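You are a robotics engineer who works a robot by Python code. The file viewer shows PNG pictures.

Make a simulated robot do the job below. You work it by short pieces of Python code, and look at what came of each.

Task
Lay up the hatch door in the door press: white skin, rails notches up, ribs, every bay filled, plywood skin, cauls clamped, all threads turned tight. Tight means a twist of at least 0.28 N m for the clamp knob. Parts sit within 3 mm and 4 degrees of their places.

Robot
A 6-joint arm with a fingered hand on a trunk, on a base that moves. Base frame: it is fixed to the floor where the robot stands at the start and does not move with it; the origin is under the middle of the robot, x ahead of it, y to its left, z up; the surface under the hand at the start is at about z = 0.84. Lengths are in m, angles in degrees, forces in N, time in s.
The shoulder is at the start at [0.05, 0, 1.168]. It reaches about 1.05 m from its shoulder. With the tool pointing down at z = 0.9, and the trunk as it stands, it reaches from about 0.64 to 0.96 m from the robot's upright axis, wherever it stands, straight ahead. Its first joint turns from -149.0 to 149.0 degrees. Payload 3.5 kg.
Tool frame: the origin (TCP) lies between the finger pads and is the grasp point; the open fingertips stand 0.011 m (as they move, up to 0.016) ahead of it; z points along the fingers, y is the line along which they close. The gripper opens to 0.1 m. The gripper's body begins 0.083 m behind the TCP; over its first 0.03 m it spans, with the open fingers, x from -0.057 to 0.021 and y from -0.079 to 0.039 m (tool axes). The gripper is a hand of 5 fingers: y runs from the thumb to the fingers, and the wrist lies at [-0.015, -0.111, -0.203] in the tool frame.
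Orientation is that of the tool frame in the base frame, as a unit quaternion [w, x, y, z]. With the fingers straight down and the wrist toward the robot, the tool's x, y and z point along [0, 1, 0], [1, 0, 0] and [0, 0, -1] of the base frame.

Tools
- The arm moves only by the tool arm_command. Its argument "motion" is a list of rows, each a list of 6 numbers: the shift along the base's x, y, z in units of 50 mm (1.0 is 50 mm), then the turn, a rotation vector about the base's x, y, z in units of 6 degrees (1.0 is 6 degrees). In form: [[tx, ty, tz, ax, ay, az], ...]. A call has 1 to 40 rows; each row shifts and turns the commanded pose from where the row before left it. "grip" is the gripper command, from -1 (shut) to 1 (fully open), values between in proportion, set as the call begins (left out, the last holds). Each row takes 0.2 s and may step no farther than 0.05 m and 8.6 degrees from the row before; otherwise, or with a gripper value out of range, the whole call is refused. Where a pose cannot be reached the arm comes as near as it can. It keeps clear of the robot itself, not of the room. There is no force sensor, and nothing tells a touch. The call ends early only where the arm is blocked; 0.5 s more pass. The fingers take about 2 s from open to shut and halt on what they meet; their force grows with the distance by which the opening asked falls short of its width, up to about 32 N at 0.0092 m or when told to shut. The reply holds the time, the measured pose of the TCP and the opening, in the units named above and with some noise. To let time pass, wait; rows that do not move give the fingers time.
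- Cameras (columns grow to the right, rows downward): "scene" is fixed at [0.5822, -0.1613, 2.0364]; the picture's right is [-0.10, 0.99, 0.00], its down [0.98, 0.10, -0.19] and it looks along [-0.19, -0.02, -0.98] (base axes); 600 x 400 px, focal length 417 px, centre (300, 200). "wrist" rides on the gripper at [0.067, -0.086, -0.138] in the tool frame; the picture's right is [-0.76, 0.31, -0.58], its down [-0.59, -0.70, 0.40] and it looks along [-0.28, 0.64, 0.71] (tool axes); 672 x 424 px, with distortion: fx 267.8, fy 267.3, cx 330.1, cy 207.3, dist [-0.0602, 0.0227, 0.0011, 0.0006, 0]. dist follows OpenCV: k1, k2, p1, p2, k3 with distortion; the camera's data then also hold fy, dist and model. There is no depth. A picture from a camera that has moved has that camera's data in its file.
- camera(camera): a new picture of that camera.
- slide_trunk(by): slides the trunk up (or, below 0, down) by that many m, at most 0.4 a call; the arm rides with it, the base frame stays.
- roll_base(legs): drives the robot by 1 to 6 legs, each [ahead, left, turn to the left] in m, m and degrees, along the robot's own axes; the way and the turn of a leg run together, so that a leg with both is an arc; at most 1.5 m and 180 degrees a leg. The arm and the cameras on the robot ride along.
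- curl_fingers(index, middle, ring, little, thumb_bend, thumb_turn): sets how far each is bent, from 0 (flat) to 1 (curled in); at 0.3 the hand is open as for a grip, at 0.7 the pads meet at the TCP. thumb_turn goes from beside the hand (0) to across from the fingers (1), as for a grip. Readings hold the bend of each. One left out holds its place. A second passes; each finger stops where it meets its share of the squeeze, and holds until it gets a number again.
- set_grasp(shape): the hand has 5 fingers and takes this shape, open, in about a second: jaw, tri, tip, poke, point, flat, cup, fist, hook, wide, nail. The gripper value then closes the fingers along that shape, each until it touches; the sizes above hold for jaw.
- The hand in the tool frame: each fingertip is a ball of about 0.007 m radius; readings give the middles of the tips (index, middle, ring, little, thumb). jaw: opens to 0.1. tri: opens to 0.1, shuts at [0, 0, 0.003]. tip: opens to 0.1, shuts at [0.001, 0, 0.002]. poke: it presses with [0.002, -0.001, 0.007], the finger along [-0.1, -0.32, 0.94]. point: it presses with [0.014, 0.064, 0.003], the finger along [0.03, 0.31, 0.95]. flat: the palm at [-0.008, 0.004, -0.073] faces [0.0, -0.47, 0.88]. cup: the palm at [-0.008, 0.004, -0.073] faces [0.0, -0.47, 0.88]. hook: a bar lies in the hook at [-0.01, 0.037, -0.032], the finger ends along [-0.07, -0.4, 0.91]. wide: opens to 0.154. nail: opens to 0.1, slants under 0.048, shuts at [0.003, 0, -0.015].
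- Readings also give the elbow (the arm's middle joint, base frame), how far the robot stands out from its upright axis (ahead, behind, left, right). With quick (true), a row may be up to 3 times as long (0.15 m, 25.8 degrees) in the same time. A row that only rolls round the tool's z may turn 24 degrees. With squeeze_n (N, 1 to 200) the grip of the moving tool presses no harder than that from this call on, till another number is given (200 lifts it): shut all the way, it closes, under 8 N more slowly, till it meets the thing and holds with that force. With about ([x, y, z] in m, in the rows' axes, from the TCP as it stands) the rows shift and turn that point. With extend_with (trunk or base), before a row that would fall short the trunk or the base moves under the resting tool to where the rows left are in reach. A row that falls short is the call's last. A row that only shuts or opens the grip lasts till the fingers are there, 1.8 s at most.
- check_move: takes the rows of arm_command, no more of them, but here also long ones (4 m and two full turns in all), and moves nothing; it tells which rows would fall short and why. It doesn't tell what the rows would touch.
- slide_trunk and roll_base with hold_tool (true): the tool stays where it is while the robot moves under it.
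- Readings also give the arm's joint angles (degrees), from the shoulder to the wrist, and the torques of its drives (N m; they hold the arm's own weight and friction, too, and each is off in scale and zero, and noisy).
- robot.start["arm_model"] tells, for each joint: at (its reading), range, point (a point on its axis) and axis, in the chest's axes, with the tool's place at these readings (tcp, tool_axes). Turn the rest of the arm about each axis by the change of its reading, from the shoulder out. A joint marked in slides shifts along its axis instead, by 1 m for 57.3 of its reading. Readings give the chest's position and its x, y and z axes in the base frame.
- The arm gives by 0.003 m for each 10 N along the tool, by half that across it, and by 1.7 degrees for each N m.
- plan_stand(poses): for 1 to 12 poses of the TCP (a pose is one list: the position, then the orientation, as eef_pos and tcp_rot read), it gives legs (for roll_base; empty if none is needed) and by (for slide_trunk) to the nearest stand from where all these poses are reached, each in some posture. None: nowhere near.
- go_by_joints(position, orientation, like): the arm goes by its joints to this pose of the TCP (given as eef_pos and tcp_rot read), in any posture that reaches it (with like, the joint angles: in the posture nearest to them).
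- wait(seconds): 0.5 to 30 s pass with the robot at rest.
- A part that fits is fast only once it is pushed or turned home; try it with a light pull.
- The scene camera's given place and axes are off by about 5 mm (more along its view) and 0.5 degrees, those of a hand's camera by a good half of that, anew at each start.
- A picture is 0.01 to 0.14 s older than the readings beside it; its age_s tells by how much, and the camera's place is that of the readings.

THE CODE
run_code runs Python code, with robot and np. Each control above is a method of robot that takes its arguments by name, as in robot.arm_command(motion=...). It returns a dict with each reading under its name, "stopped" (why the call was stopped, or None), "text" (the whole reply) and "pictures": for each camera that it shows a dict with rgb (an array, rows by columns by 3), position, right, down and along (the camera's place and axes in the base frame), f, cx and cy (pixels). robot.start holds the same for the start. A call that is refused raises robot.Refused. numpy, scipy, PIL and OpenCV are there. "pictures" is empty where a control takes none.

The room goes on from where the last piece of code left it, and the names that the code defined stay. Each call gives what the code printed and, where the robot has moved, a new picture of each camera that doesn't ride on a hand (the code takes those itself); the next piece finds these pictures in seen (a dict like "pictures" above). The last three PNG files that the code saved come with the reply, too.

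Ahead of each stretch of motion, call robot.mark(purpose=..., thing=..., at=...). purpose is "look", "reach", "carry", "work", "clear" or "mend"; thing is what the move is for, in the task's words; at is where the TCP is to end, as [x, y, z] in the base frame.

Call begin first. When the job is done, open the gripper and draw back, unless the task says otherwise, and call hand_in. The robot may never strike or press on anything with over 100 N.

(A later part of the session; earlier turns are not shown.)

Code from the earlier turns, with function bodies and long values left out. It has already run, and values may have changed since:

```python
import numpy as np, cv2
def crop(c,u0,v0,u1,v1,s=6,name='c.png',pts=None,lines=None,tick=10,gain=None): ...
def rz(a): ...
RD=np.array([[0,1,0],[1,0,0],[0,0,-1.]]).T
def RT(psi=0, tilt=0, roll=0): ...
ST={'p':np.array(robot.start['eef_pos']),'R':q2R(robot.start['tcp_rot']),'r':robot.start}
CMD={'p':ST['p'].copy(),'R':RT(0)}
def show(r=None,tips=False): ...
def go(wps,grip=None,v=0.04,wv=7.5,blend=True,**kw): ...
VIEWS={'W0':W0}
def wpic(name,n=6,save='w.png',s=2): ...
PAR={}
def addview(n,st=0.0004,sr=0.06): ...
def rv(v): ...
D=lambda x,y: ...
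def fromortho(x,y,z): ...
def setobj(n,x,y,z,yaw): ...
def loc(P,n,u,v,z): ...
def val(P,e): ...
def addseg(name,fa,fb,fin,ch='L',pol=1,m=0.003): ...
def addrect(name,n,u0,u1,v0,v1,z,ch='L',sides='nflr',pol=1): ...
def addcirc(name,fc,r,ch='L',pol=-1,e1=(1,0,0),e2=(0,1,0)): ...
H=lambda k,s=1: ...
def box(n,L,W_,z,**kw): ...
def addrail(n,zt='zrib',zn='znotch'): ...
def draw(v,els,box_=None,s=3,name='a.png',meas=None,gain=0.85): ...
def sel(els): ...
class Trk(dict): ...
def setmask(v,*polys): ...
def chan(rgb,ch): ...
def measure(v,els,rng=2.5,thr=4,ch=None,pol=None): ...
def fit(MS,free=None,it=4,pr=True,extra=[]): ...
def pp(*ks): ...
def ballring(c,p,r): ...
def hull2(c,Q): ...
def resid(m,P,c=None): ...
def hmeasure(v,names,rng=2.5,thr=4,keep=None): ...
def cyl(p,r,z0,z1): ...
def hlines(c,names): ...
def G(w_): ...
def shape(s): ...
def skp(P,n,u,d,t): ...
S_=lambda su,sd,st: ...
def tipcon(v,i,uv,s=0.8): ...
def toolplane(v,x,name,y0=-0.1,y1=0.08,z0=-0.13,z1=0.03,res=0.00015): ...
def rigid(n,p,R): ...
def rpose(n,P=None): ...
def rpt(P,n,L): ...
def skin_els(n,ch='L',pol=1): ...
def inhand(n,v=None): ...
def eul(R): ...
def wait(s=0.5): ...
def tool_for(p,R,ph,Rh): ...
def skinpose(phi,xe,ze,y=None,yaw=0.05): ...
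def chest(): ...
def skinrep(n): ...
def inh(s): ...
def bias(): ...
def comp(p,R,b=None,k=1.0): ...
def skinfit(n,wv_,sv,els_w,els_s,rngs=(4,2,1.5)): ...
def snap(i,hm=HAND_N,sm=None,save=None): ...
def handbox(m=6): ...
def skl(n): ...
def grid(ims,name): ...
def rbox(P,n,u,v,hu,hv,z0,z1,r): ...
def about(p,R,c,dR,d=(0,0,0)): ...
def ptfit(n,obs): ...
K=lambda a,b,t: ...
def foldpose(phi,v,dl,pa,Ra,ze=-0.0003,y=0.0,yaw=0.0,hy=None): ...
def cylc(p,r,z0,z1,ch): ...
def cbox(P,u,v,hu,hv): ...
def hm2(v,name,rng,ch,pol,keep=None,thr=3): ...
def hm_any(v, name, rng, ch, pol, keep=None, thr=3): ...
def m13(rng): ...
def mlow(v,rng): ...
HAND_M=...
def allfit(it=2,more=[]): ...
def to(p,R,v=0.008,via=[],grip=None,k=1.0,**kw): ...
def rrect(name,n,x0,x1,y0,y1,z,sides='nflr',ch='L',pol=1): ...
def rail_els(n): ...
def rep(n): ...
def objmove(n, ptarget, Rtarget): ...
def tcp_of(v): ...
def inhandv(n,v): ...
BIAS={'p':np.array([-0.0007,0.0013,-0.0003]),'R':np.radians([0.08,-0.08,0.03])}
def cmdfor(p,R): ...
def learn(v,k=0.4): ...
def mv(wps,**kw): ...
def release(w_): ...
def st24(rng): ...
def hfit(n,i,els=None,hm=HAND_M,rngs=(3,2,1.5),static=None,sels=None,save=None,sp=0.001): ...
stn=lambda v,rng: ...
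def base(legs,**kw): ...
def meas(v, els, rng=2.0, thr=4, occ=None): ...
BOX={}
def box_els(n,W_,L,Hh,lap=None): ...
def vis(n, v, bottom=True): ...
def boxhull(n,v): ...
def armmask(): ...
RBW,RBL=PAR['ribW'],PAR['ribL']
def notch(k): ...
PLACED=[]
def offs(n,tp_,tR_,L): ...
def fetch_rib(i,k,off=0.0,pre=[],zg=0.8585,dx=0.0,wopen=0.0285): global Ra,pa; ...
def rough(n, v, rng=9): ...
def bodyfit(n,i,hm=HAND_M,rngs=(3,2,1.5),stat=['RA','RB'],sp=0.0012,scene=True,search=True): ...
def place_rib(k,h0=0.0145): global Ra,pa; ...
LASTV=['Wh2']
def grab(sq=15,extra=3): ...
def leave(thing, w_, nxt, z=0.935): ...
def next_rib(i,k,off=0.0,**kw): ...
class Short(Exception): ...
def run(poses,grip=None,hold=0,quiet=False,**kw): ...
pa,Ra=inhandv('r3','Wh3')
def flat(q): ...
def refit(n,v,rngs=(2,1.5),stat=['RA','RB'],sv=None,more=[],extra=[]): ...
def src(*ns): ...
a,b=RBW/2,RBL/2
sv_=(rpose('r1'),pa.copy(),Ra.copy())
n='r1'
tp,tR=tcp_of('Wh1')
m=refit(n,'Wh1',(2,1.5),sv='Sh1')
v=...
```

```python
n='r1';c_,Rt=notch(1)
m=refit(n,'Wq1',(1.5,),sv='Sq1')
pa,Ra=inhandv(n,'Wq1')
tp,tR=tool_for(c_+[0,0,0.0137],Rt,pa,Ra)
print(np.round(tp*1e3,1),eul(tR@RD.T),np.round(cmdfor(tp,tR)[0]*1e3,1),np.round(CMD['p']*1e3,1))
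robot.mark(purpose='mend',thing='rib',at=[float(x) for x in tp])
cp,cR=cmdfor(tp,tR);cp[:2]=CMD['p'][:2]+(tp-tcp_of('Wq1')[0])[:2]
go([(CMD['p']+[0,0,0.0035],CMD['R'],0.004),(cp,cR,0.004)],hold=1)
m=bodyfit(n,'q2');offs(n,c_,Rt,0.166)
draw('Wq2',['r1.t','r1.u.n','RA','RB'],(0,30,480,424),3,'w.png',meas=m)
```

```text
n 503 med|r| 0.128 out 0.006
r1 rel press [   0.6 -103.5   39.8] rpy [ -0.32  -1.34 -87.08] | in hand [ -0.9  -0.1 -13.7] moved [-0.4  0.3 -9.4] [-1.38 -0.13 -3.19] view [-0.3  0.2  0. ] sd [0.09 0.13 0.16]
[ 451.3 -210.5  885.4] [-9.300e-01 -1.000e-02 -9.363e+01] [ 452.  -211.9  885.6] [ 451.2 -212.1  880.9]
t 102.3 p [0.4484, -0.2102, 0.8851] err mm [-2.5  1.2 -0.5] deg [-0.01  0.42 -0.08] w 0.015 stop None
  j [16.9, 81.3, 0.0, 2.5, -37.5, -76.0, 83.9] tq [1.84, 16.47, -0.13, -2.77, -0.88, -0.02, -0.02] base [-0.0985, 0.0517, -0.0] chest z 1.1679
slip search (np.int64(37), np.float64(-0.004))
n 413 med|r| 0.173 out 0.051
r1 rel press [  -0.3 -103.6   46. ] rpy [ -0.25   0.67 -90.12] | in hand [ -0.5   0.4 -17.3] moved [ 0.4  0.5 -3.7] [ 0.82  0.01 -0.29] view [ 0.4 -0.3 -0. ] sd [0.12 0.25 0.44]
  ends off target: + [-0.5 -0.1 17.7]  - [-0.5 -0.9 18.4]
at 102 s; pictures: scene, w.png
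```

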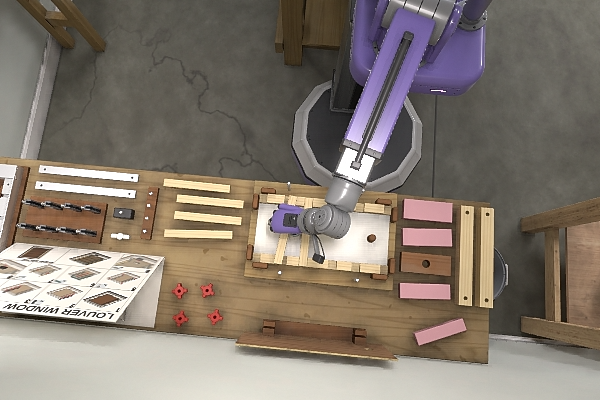

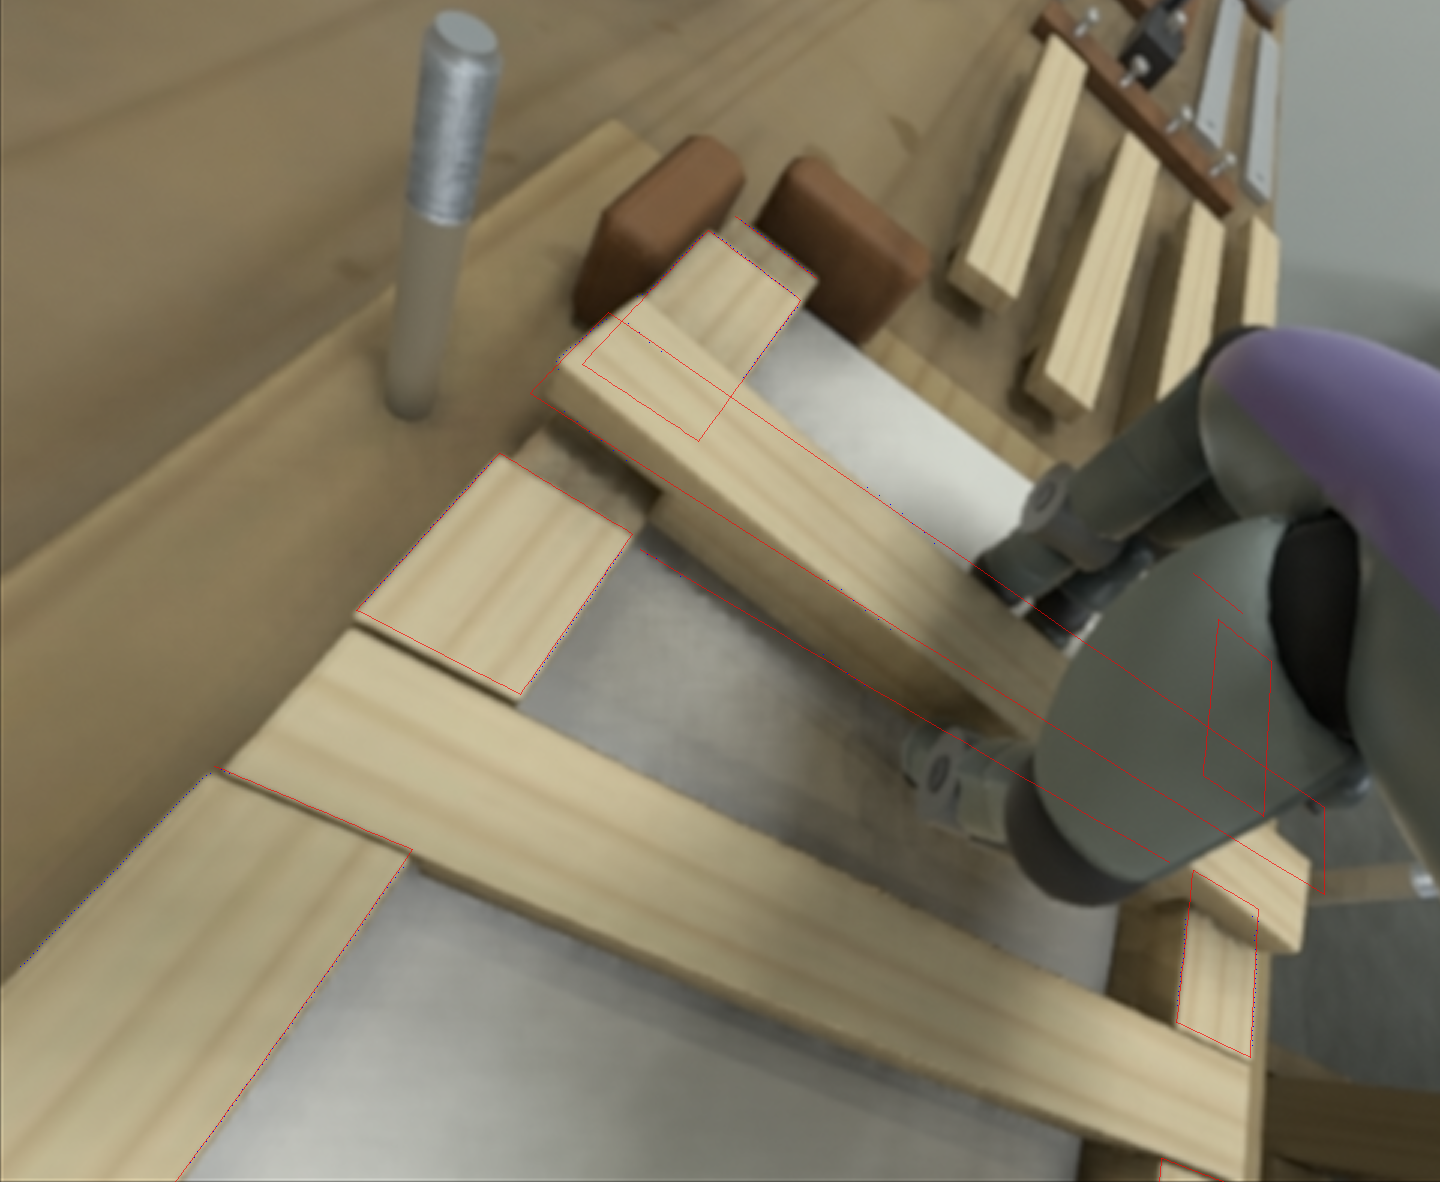

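```python
v='Wq2';a,b=RBW/2,RBL/2
U=lambda x,y:(x/3-0.33,y/3+30-0.33)
ptfit(n,[(v,(-a,b,0),U(562,357)),(v,(a,b,0),U(637,292)),(v,(-a,-b,0),U(1302,949)),(v,(a,-b,0),U(1309,862))])
m=refit(n,v,(2.5,1.5),sv='Sq2');offs(n,c_,Rt,0.166)
draw(v,['r1.t','r1.u.n','RA','RB'],(0,30,480,424),3,'w.png',meas=m);print(ST['r']['fingertips'])
```

```text
pt res [-1.4 -0.3  1.6  0.5  0.3  0.2 -0.4 -0.4]
n 513 med|r| 0.141 out 0.018
r1 rel press [   0.8 -102.7   42. ] rpy [ -0.38  -1.78 -97.24] | in hand [  0.6  -0.7 -13.3] moved [ 1.5 -0.6  0.4] [-1.56 -0.17  6.9 ] view [ 0.2 -0.5  0.2] sd [0.11 0.14 0.15]
  ends off target: + [-0.1 -9.5 13.4]  - [ 1.3 10.4 14.5]
[[0.0079, 0.0144, 0.0041], [-0.0084, 0.0133, 0.0027], [-0.0232, -0.0191, -0.0551], [-0.0325, -0.0176, -0.0628], [-0.0001, -0.0174, 0.0032]]
at 102 s; pictures: w.png
```

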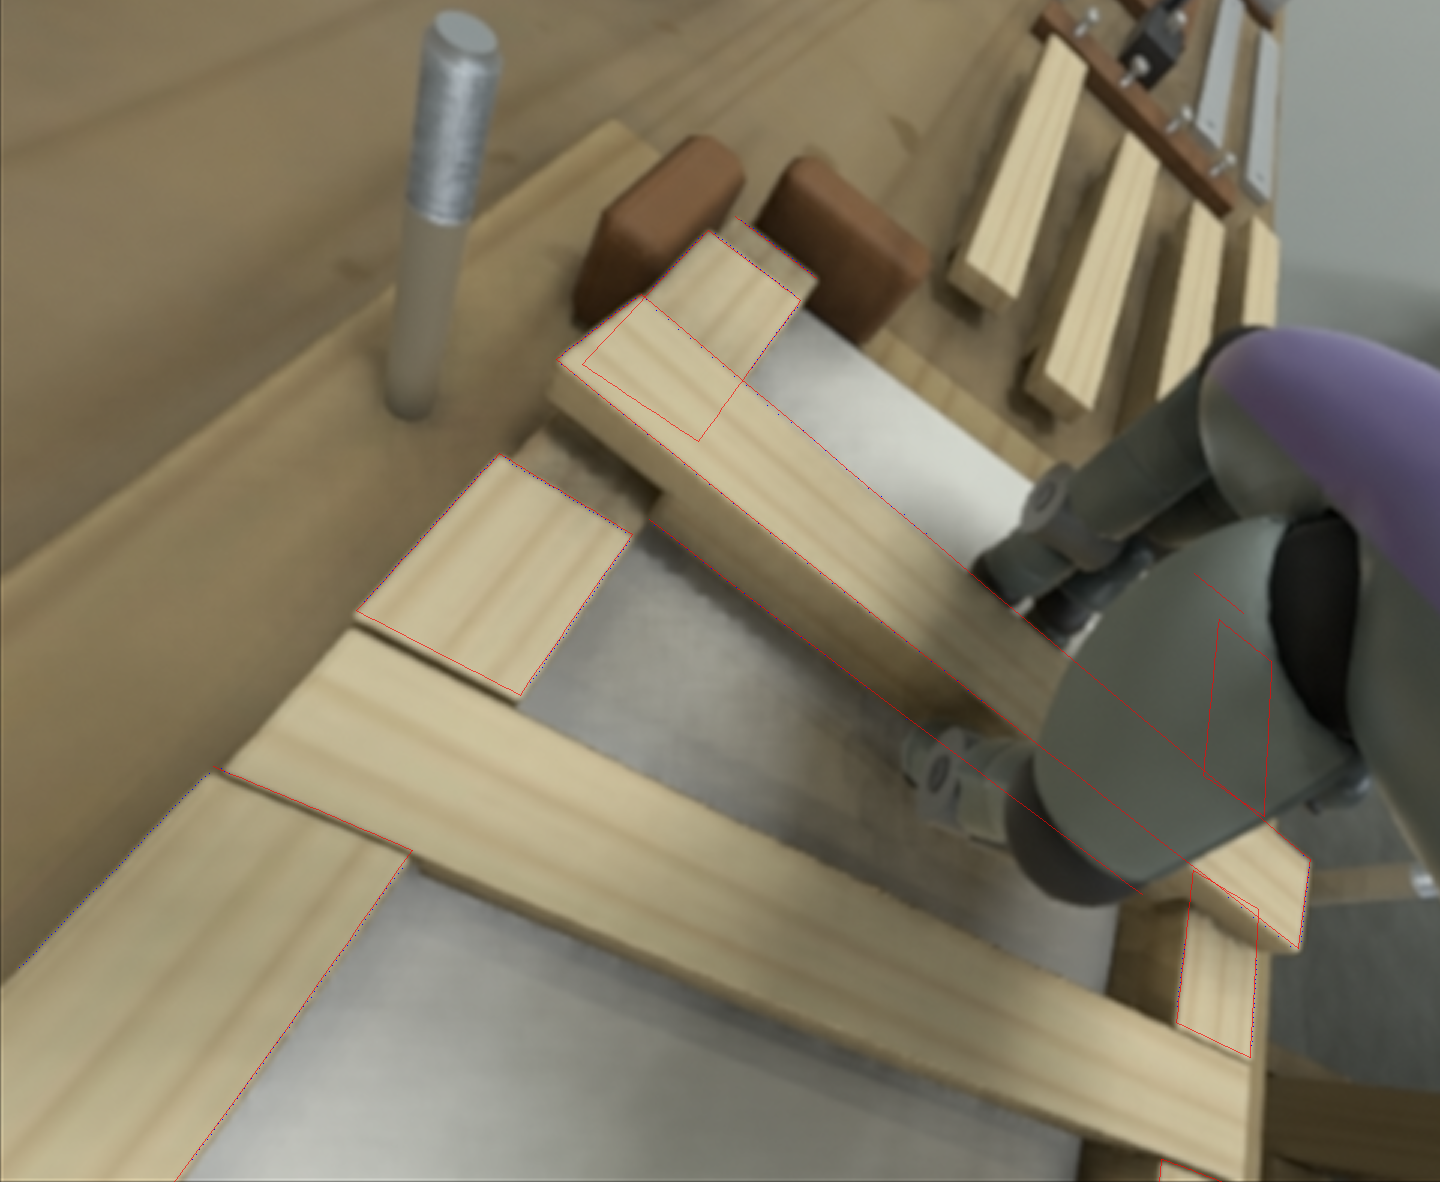

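```python
pa,Ra=inhandv(n,'Wq2')
t=objmove(n,c_+[0,0,0.0135],Rt)
robot.mark(purpose='mend',thing='rib',at=[float(x) for x in t[0]])
go([t+(0.008,)],hold=1)
m=bodyfit(n,'q3',search=False);offs(n,c_,Rt,0.166)
draw('Wq3',['r1.t','r1.u.n','RA','RB'],(0,30,480,424),3,'w.png',meas=m);print(ST['r']['fingertips'])
grid([[crop(VIEWS['Sq3'],270,185,320,215,s=14,name=None,tick=5),crop(VIEWS['Sq3'],265,240,315,270,s=14,name=None,tick=5)]],'b.png')
```

```text
t 103.1 p [0.4486, -0.2104, 0.8849] err mm [-1.9  1.  -0.1] deg [-0.13 -0.06 -0.21] w 0.015 stop None
  j [18.2, 81.4, 0.0, 1.7, -34.9, -71.1, 77.0] tq [2.24, 15.07, -0.12, -2.71, -0.94, 0.27, 0.03] base [-0.0985, 0.0517, -0.0] chest z 1.168
n 496 med|r| 0.127 out 0.01
r1 rel press [   0.7 -102.8   41.7] rpy [ 6.000e-02 -2.700e-01 -9.075e+01] | in hand [  0.6  -0.7 -13.1] moved [-0.  -0.   0.2] [-0.03 -0.07  0.14] view [ 0.7 -0.6  0.6] sd [0.12 0.12 0.15]
  ends off target: + [ 0.5 -0.2 13.7]  - [ 0.5  0.9 13.6]
[[0.0079, 0.0144, 0.0041], [-0.0084, 0.0133, 0.0027], [-0.0232, -0.0191, -0.0551], [-0.0325, -0.0176, -0.0628], [-0.0001, -0.0174, 0.0032]]
at 103 s; pictures: scene, w.png, b.png
```

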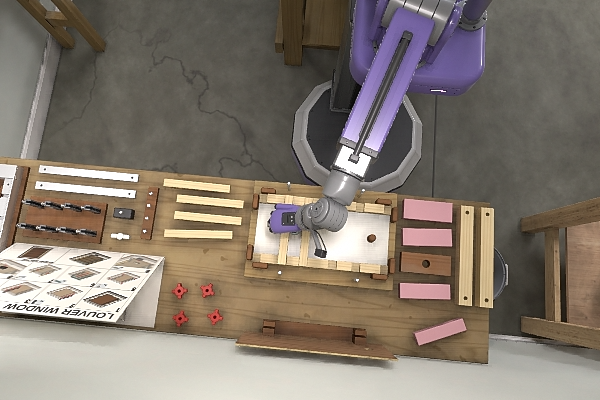

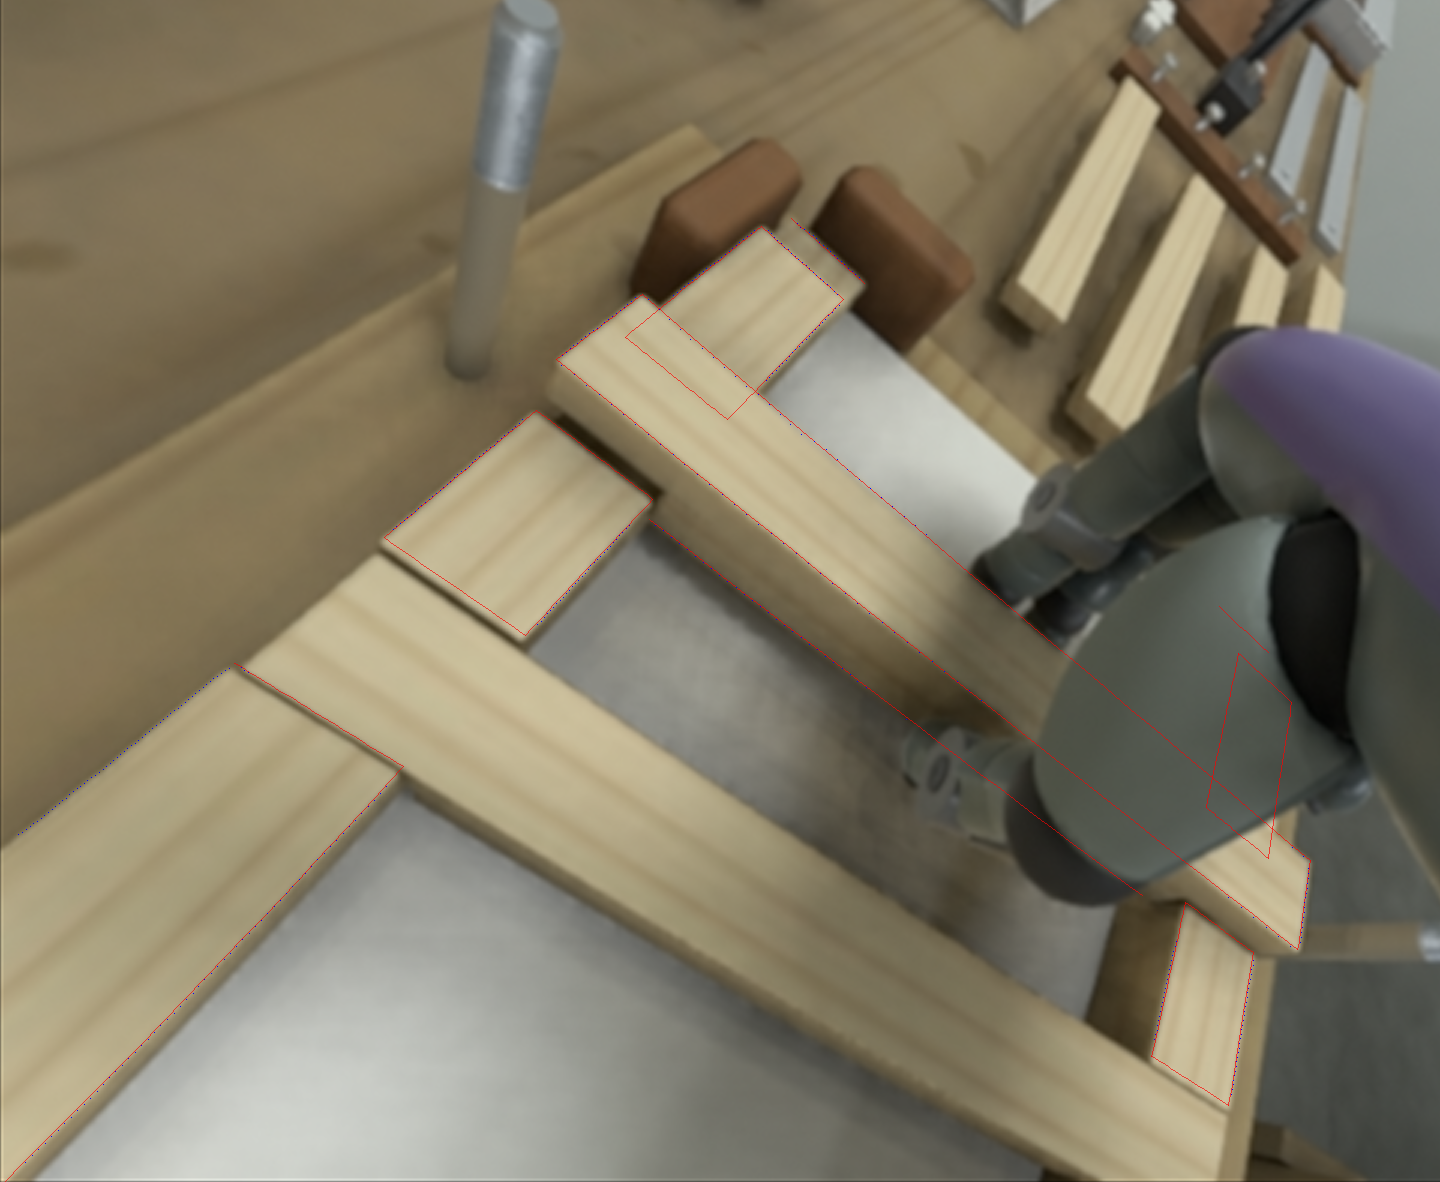

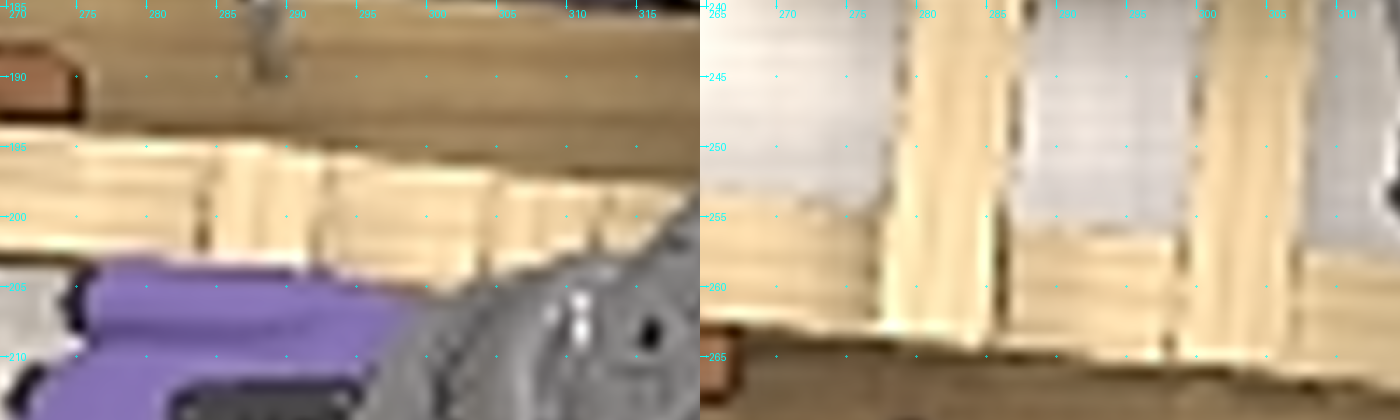

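```python
pa,Ra=inhandv(n,'Wq3')
t=objmove(n,c_+[0,0.0001,0.013],Rt);t2=objmove(n,c_+[0,0.0001,0.009],Rt)
robot.mark(purpose='carry',thing='rib',at=[float(x) for x in t2[0]])
go([t+(0.002,),t2+(0.002,)],hold=0)
m=bodyfit(n,'q4',search=True);offs(n,c_,Rt,0.166)
draw('Wq4',['r1.t','r1.u.n','RA','RB'],(0,30,480,424),3,'w.png',meas=m);print(ST['r']['fingertips'])
```

```text
t 104.2 p [0.4483, -0.2101, 0.881] err mm [-1.7  1.5  0.6] deg [ 0.05  0.13 -0.12] w 0.0141 stop None
  j [18.4, 81.0, 0.0, 1.7, -34.5, -70.4, 76.5] tq [2.56, 15.35, -0.08, -3.33, -0.78, 0.21, -0.01] base [-0.0985, 0.0517, -0.0] chest z 1.168
slip search (np.int64(112), np.float64(0.0))
n 499 med|r| 0.128 out 0.014
r1 rel press [ 1.00e-01 -1.03e+02  3.62e+01] rpy [  0.6    0.31 -90.2 ] | in hand [  0.5  -0.3 -12.7] moved [-0.1  0.4  0.4] [ 0.05  0.61 -0.11] view [ 2.4 -0.   0.3] sd [0.12 0.12 0.16]
  ends off target: + [-0.   0.3  9.1]  - [-0.  -0.2  7.4]
[[0.0079, 0.0144, 0.0041], [-0.0084, 0.0133, 0.0027], [-0.0232, -0.0191, -0.0551], [-0.0325, -0.0176, -0.0628], [-0.0009, -0.017, 0.0022]]
at 104 s; pictures: scene, w.png
```

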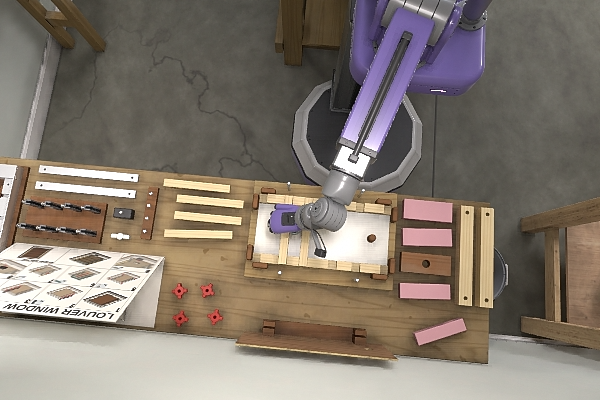

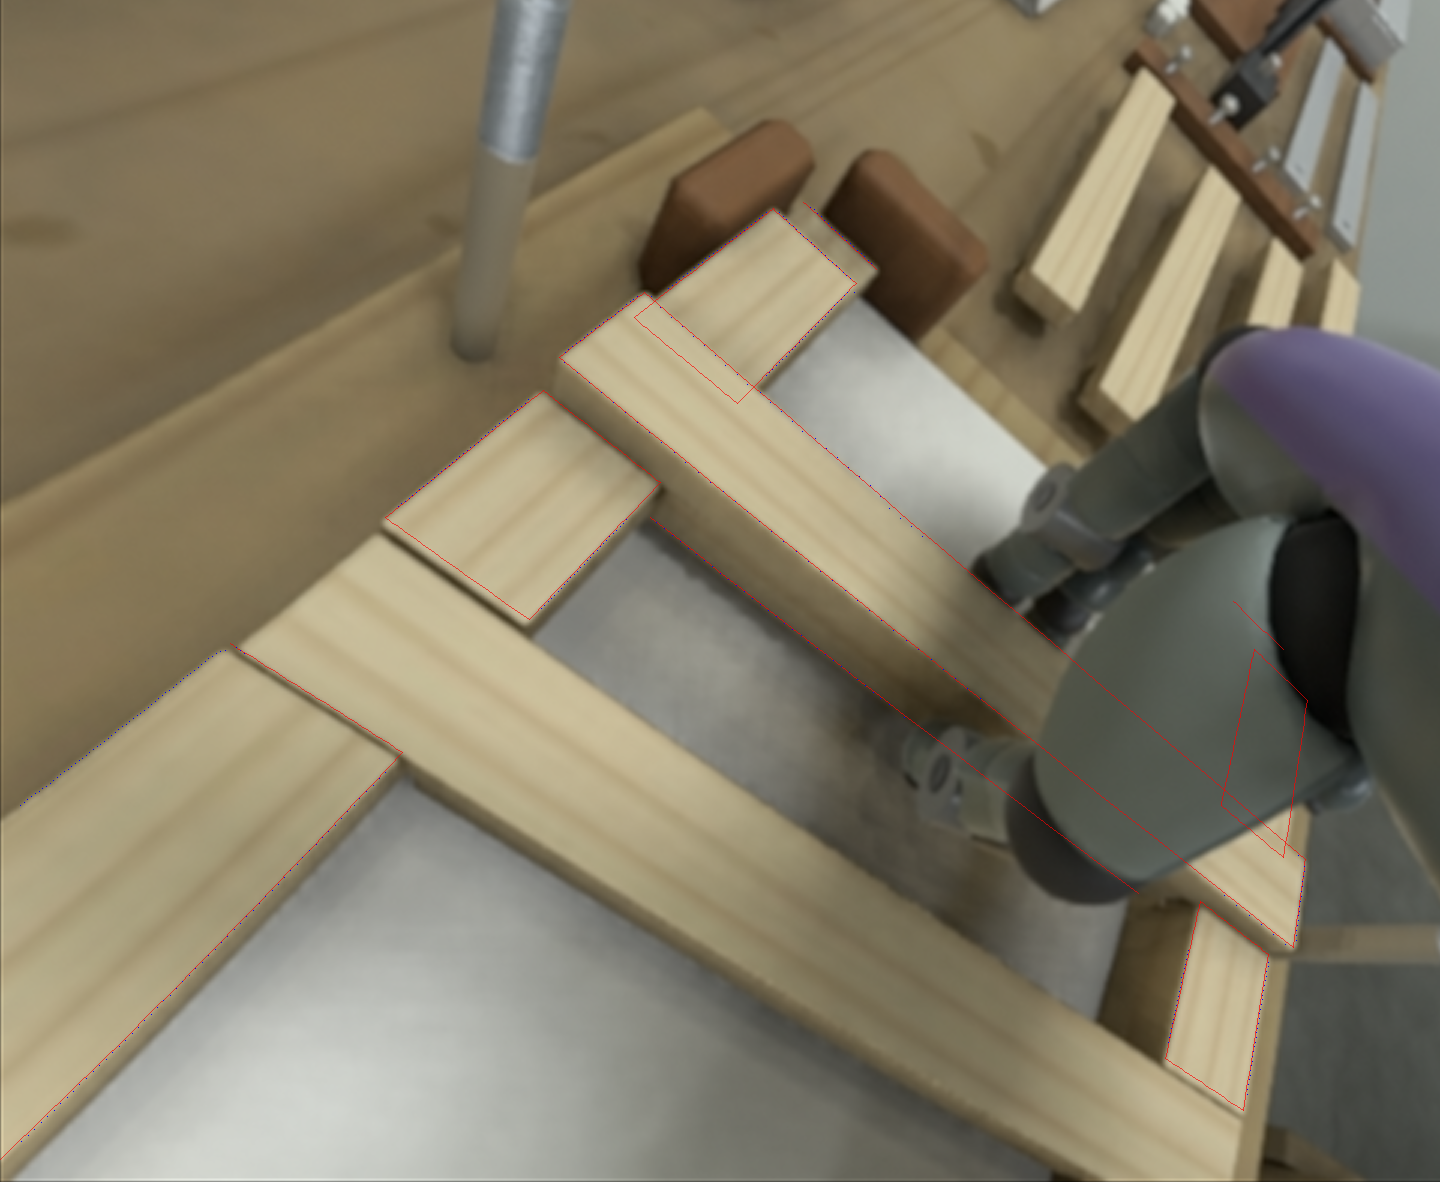

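```python
pa,Ra=inhandv(n,'Wq4')
t=objmove(n,c_+[0,0,0.001],Rt)
robot.mark(purpose='carry',thing='rib',at=[float(x) for x in t[0]])
go([t+(0.004,)],hold=0)
m=bodyfit(n,'q5',search=True);offs(n,c_,Rt,0.166)
draw('Wq5',['r1.t','RA','RB'],(0,30,480,424),2,'w.png',meas=m)
for s in('rib4','rib3','rib2','rib1'): print(s,[round(PAR[s+k]*1e3,1) for k in 'xy'],round(np.degrees(PAR[s+'a']),1))
print(notch(0),notch(3),notch(4),notch(5))
```

```text
t 104.9 p [0.4478, -0.2108, 0.8742] err mm [-2.1  1.   1.1] deg [ 0.22  0.09 -0.05] w 0.0141 stop None
  j [18.4, 80.3, 0.0, 1.9, -34.7, -70.3, 76.7] tq [3.3, 13.22, -0.15, -2.49, -0.58, 0.13, -0.07] base [-0.0985, 0.0517, -0.0] chest z 1.1681
slip search (np.int64(96), np.float64(0.002))
n 493 med|r| 0.139 out 0.008
r1 rel press [ 1.000e-01 -1.042e+02  2.740e+01] rpy [  0.24   1.96 -89.55] | in hand [  0.7   0.5 -10.4] moved [0.3 0.8 2.3] [ 1.71  0.28 -0.69] view [ 1.3  1.3 -0.1] sd [0.13 0.3  0.51]
  ends off target: + [-0.   0.1 -0.2]  - [-0.  -2.3 -0.9]
rib4 [np.float64(483.7), np.float64(-452.7)] 4.2
rib3 [np.float64(436.3), np.float64(-432.7)] 0.1
rib2 [np.float64(388.3), np.float64(-432.8)] 0.1
rib1 [np.float64(346.7), np.float64(-476.8)] -0.4
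(array([ 0.45061728, -0.2823161 ,  0.88537191]), array([[-0.00326302,  0.99999468,  0.        ],
       [-0.99999468, -0.00326302, -0.        ],
       [-0.        ,  0.        ,  1.        ]])) (array([ 0.45057497, -0.07435681,  0.88537191]), array([[-0.00652324,  0.99997872,  0.        ],
       [-0.99997872, -0.00652324, -0.        ],
       [-0.        ,  0.        ,  1.        ]])) (array([ 0.4505612 , -0.01053924,  0.88537191]), array([[-0.00652236,  0.99997873,  0.        ],
       [-0.99997873, -0.00652236, -0.        ],
       [-0.        ,  0.        ,  1.        ]])) (array([0.45054694, 0.06761242, 0.88537191]), array([[-0.00326078,  0.99999468,  0.        ],
       [-0.99999468, -0.00326078, -0.        ],
       [-0.        ,  0.        ,  1.        ]]))
at 105 s; pictures: scene, w.png
```

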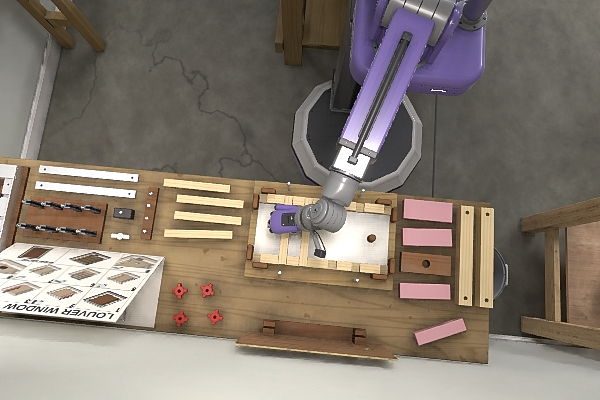

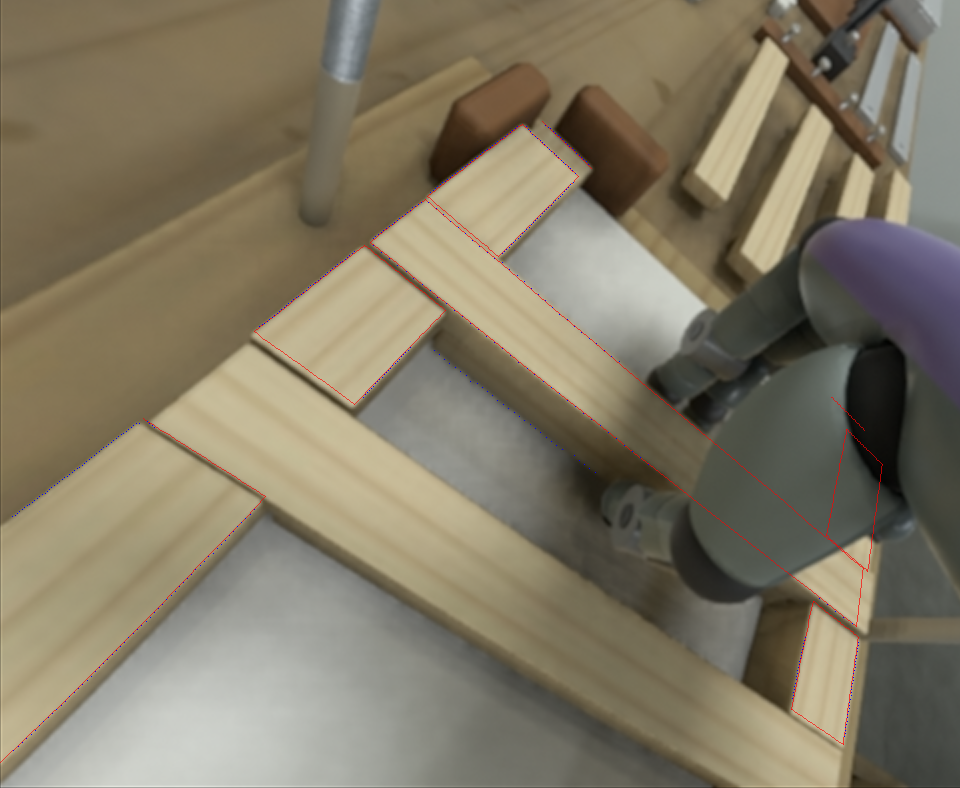

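```python
def notch2(k,psi):
    c_,Rt=notch(k);return c_,(Rt if psi<0 else Rt@rz(180))
PSI={0:-90,1:-90,2:-90,3:90,4:90,5:90}
def fetch_rib(i,k,off=0.0,pre=[],zg=0.8580,dx=0.0,wopen=0.0295):
    global pa,Ra
    n='r%d'%k;s='rib%d'%i;box_els(n,RBW,RBL,0.024,0.026);a=np.degrees(PAR[s+'a'])
    g=loc(PAR,s,off,dx,zg);Rg=RT(a)
    robot.mark(purpose='reach',thing='rib',at=[float(x) for x in g])
    mv(pre+[(g+[0,0,0.035],Rg,0.03),(g+[0,0,0.012],Rg,0.015),(g,Rg,0.008)],grip=G(wopen),wv=8.3,quiet=True);show()
    grab(15)
    v='Wg%d'%k;wpic(v,save=None);addview(v,0.001,0.1);setmask(v,HAND_M)
    tp,tR=CMD['p']+BIAS['p'],rv(BIAS['R'])@CMD['R'];t0=tcp_of(v)[0]
    for j in range(3): PAR[v+'_t%d'%j]=(tp-t0)[j]
    T=np.array(ST['r']['fingertips']);yc=(T[:2,1].mean()+T[4,1])/2
    p0=loc(PAR,s,0,0,PAR['zrib']);q=tR.T@(p0-tp);q[1]=yc+0.0005;rigid(n,tp+tR@q,rz(a))
    for rng in(4,2.5,1.5): fit(meas(v,[n+'.t'],rng),[n+'_*'],pr=False,extra=[lambda P:(P[n+'_p2']-PAR['zrib']-0.0005)/0.001,lambda P:np.array([P[n+'_q0'],P[n+'_q1']])/np.radians(1.5)])
    pa,Ra=inhandv(n,v);print('in hand',np.round(pa*1e3,1),eul(RD@Ra),'expected',np.round(q*1e3,1))
    c_,Rt=notch2(k,PSI[k]);h=0.0365 if k in(0,5) else 0.0275
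    tp,tR=tool_for(c_+[0,0,h],Rt,pa,Ra)
    robot.mark(purpose='carry',thing='rib',at=[float(x) for x in tp])
    up=np.array([g[0],g[1],0.975]);ov=np.array([tp[0],tp[1],0.975]);d=(ov-up)/np.linalg.norm(ov-up);sg=np.sign(PSI[k])
    mv([(g+[0,0,0.018],Rg,0.012),(up+d*0.03,rz(12*sg)@Rg,0.04),(ov-d*0.015,tR,0.045),(tp+[0,0,0.01],tR,0.025),(tp,tR,0.01)],wv=8.3,hold=1)
    m=bodyfit(n,'h%d'%k);offs(n,c_+[0,0,h],Rt,0.166);learn('Wh%d'%k,0.3)
    return n
def next_rib(i,k,off=0.0,psi0=-90,**kw):
    p,R=leave('rib',0.0295,None)
    s='rib%d'%i;g=loc(PAR,s,off,0,0.935)
    mid=np.array([0.45+0.4*(g[0]-0.45),-0.30,0.955])
    pre=[(p+[0,0,0.02],R,0.015),(np.array([p[0],p[1]-0.02,0.955]),R,0.035)]
    if p[1]>-0.25: pre.append((mid,RT(35*np.sign(psi0) if psi0<0 else 25),0.045))
    pre.append((g,RT(np.degrees(PAR[s+'a'])),0.04))
    n=fetch_rib(i,k,off,pre=pre,**kw);LASTV[0]='Wh%d'%k
    draw('Wh%d'%k,[n+'.t',n+'.u.n','RA','RB'],(0,30,480,424),3,'w.png')
rigid('r1',notch(1)[0]+[0,-0.0003,0],notch(1)[1]);rigid('r2',notch(2)[0]+[0,0.0005,0],notch(2)[1]);PLACED.append('r1')
next_rib(4,0)
```

```text
t 106.6 w 0.0288
t 111.6 p [0.4815, -0.4527, 0.8588] err mm [-2.9  1.4  0.6] deg [-0.08  0.   -0.25] w 0.0277 stop None
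  j [51.2, 81.1, 0.0, 11.6, 33.8, -62.4, -66.4] tq [2.45, 21.84, -0.11, -3.04, 1.03, 0.32, -0.03] base [-0.0985, 0.0517, -0.0] chest z 1.1685
grab t 113.5 w 0.0158 tips [[0.0089, 0.0125, 0.0031], [-0.009, 0.0142, 0.0032], [0.0007, -0.0175, 0.0031]] bend [0.64, 0.65, 1.0, 1.0, 0.62, 1.0]
in hand [-0.1 -1.3 -4.3] [-0.17  0.52  0.86] expected [-0.  -1.6 -4.6]
t 117.5 p [0.4487, -0.2823, 0.9192] err mm [-2.7  2.7  1.5] deg [-0.06  0.15 -0.15] w 0.0152 stop None
  j [24.5, 85.0, 0.0, 3.2, -36.0, -71.8, 74.2] tq [2.4, 17.47, -0.03, -1.85, -0.76, 0.19, -0.08] base [-0.0985, 0.0517, -0.0] chest z 1.167
slip search (np.int64(102), np.float64(0.001))
n 484 med|r| 0.119 out 0.002
r0 rel press [   0.7 -175.3   65.8] rpy [ -1.01  -0.4  -90.07] | in hand [-0.  -1.3 -4.2] moved [ 0.1 -0.   0.1] [-0.3  -0.92 -0.33] view [ 1.4 -0.8  0.9] sd [0.12 0.14 0.18]
  ends off target: + [ 0.5 -0.2 -0.2]  - [ 0.6 -0.5  2.8]
err [-0.9  1.4  1.3] bias [-0.8  1.4  0.3] [-0.04  0.11 -0.11]
at 118 s; pictures: scene, w.png
```

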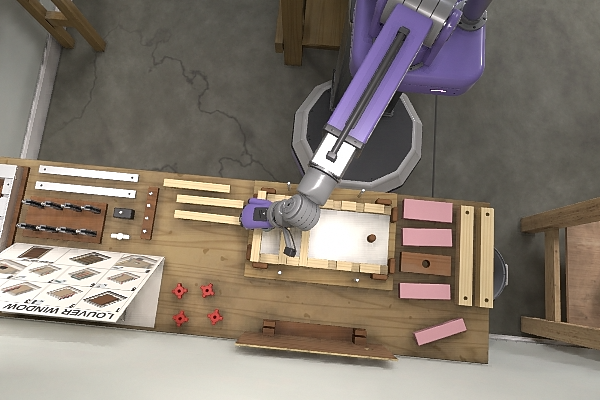

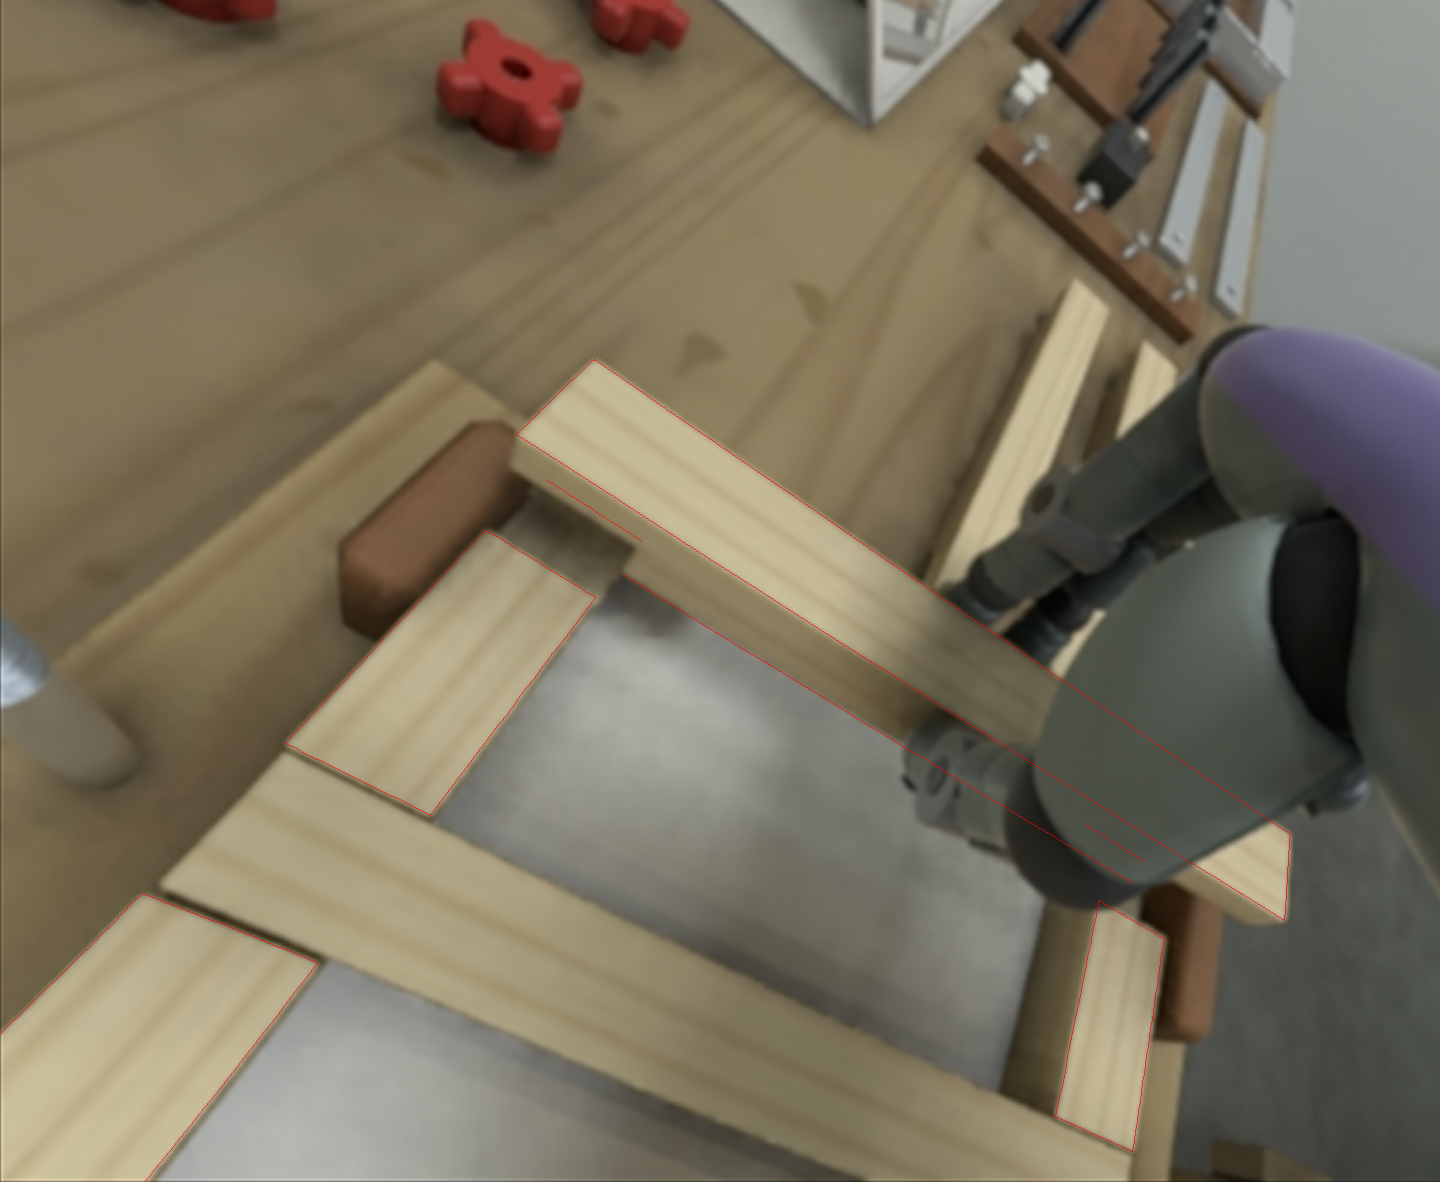

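```python
CNT=[0]
def lower(n,c_,Rt,hs,thing='rib',L=0.166,d=(0,0,0),search=True,hold=0,els=None,stat=['RA','RB']):
    # hs: list of (height, speed); aligns on the first leg
    global pa,Ra
    pa,Ra=inhandv(n,LASTV[0])
    w=[objmove(n,c_+np.array(d)+[0,0,h],Rt)+(s,) for h,s in hs]
    robot.mark(purpose='carry',thing=thing,at=[float(x) for x in w[-1][0]])
    go(w,hold=hold)
    CNT[0]+=1;i='l%d'%CNT[0];m=bodyfit(n,i,search=search,stat=stat);LASTV[0]='W'+i
    o=offs(n,c_,Rt,L);draw('W'+i,vis(n,'W'+i)+(els or stat),(0,30,480,424),3,'w.png',meas=m);return o
c_,Rt=notch2(0,-90)
lower('r0',c_,Rt,[(0.034,0.003),(0.022,0.006),(0.014,0.004)],d=(0,0.0002,0))
```

```text
t 119.0 p [0.4492, -0.2834, 0.8947] err mm [-1.8  1.1  0.8] deg [-0.01  0.47 -0.03] w 0.0153 stop None
  j [24.7, 82.4, 0.0, 3.2, -36.0, -69.2, 75.8] tq [1.93, 17.02, 0.02, -2.49, -0.81, 0.38, 0.0] base [-0.0985, 0.0517, -0.0] chest z 1.167
slip search (np.int64(135), np.float64(-0.001))
n 467 med|r| 0.124 out 0.0
r0 rel press [   1.1 -174.8   40.6] rpy [ -0.99  -0.94 -90.35] | in hand [ 0.4 -0.8 -3.4] moved [0.5 0.5 0.8] [-1.02 -0.57  0.29] view [ 1.1 -0.2 -0.5] sd [0.12 0.13 0.19]
  ends off target: + [ 0.9 -0.  11.2]  - [ 1.   0.5 14.1]
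at 119 s; pictures: scene, w.png
```

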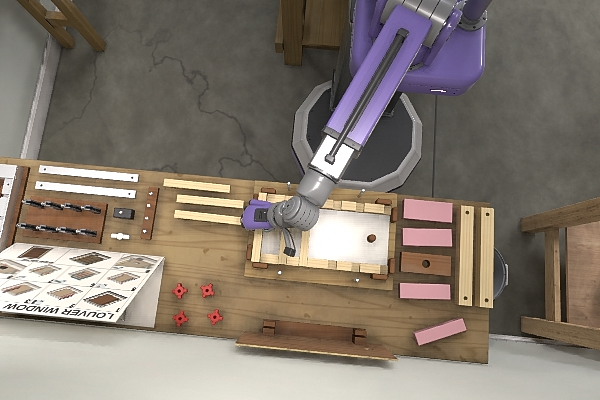

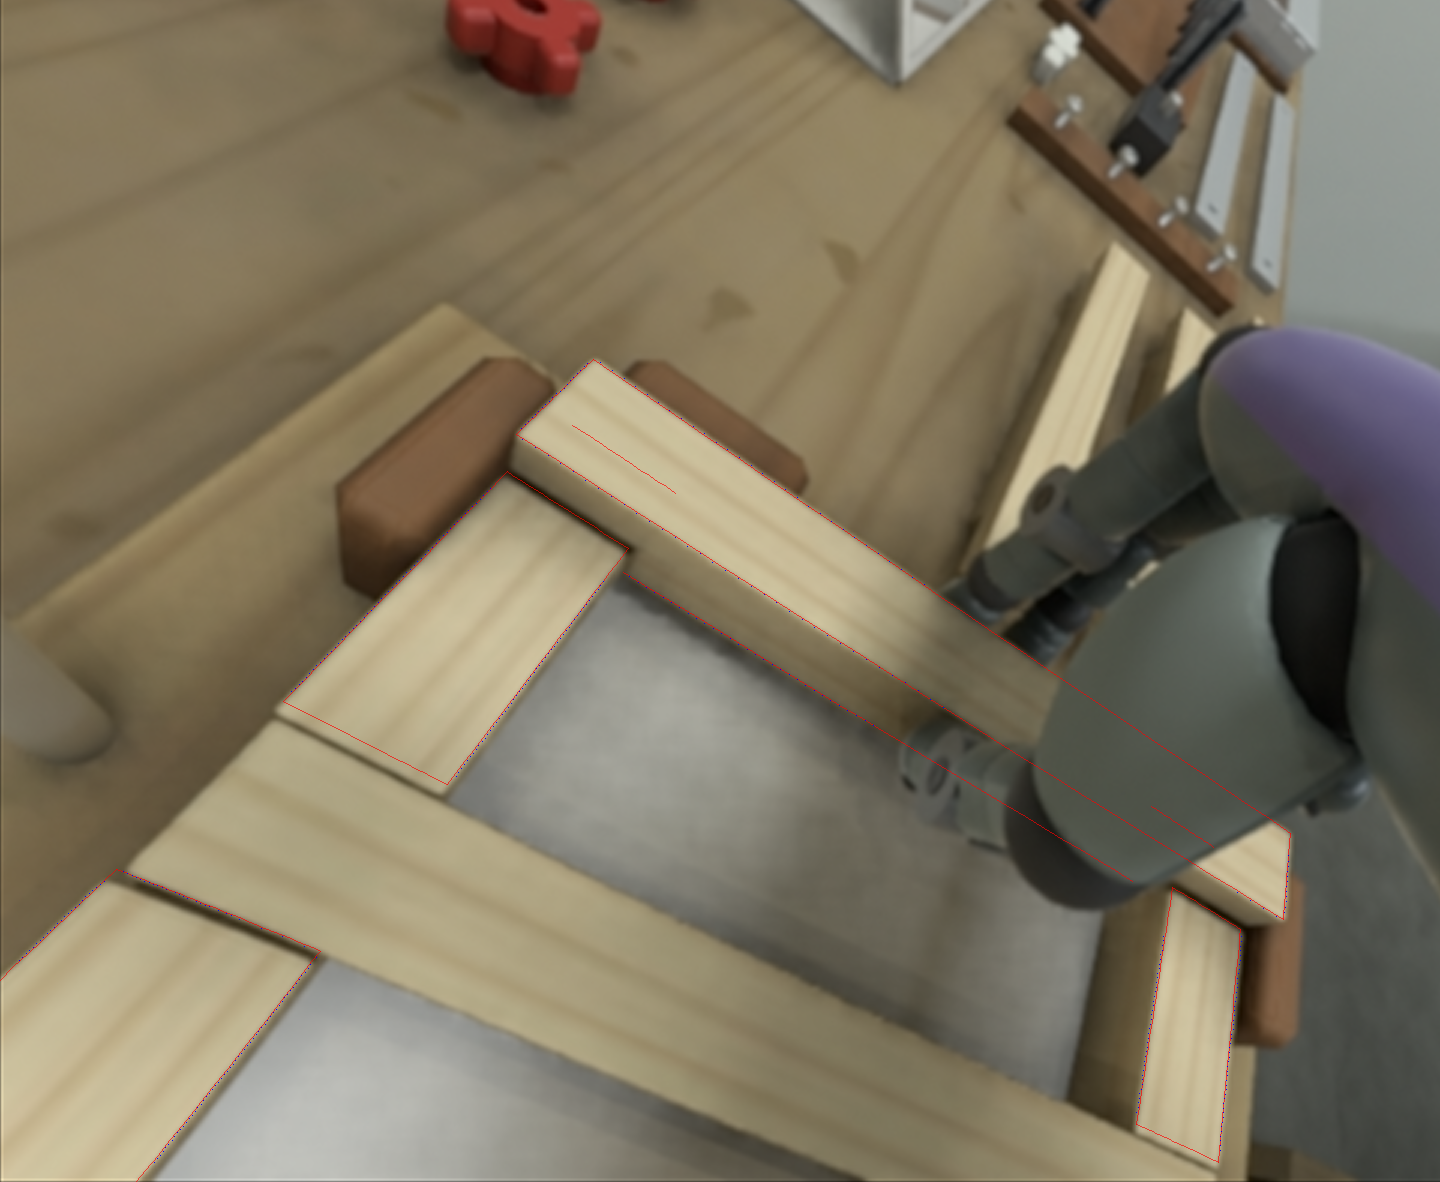

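```python
Rt_=rv([0,0.4*np.radians(1.0),0])@Rt
lower('r0',c_,Rt_,[(0.0115,0.002),(0.007,0.003),(0.0003,0.004)],d=(0.0002,0,0))
```

```text
t 120.3 p [0.4475, -0.2829, 0.8831] err mm [-2.8  1.7  1.6] deg [-0.26  0.49 -0.3 ] w 0.015 stop None
  j [25.2, 81.3, 0.0, 3.2, -35.2, -67.8, 76.3] tq [2.12, 16.78, -0.05, -3.16, -0.9, 0.31, -0.04] base [-0.0985, 0.0517, -0.0] chest z 1.1669
slip search (np.int64(129), np.float64(0.0))
n 472 med|r| 0.127 out 0.021
r0 rel press [  -0.3 -174.4   30. ] rpy [  1.12   2.   -89.69] | in hand [ 0.1 -1.5 -4.2] moved [-0.4 -0.7 -0.8] [ 2.28  1.4  -0.67] view [ 1.7 -1.3  0.2] sd [0.12 0.13 0.2 ]
  ends off target: + [-0.5  1.3  4.2]  - [-0.4 -0.1 -0.2]
at 120 s; pictures: scene, w.png
```

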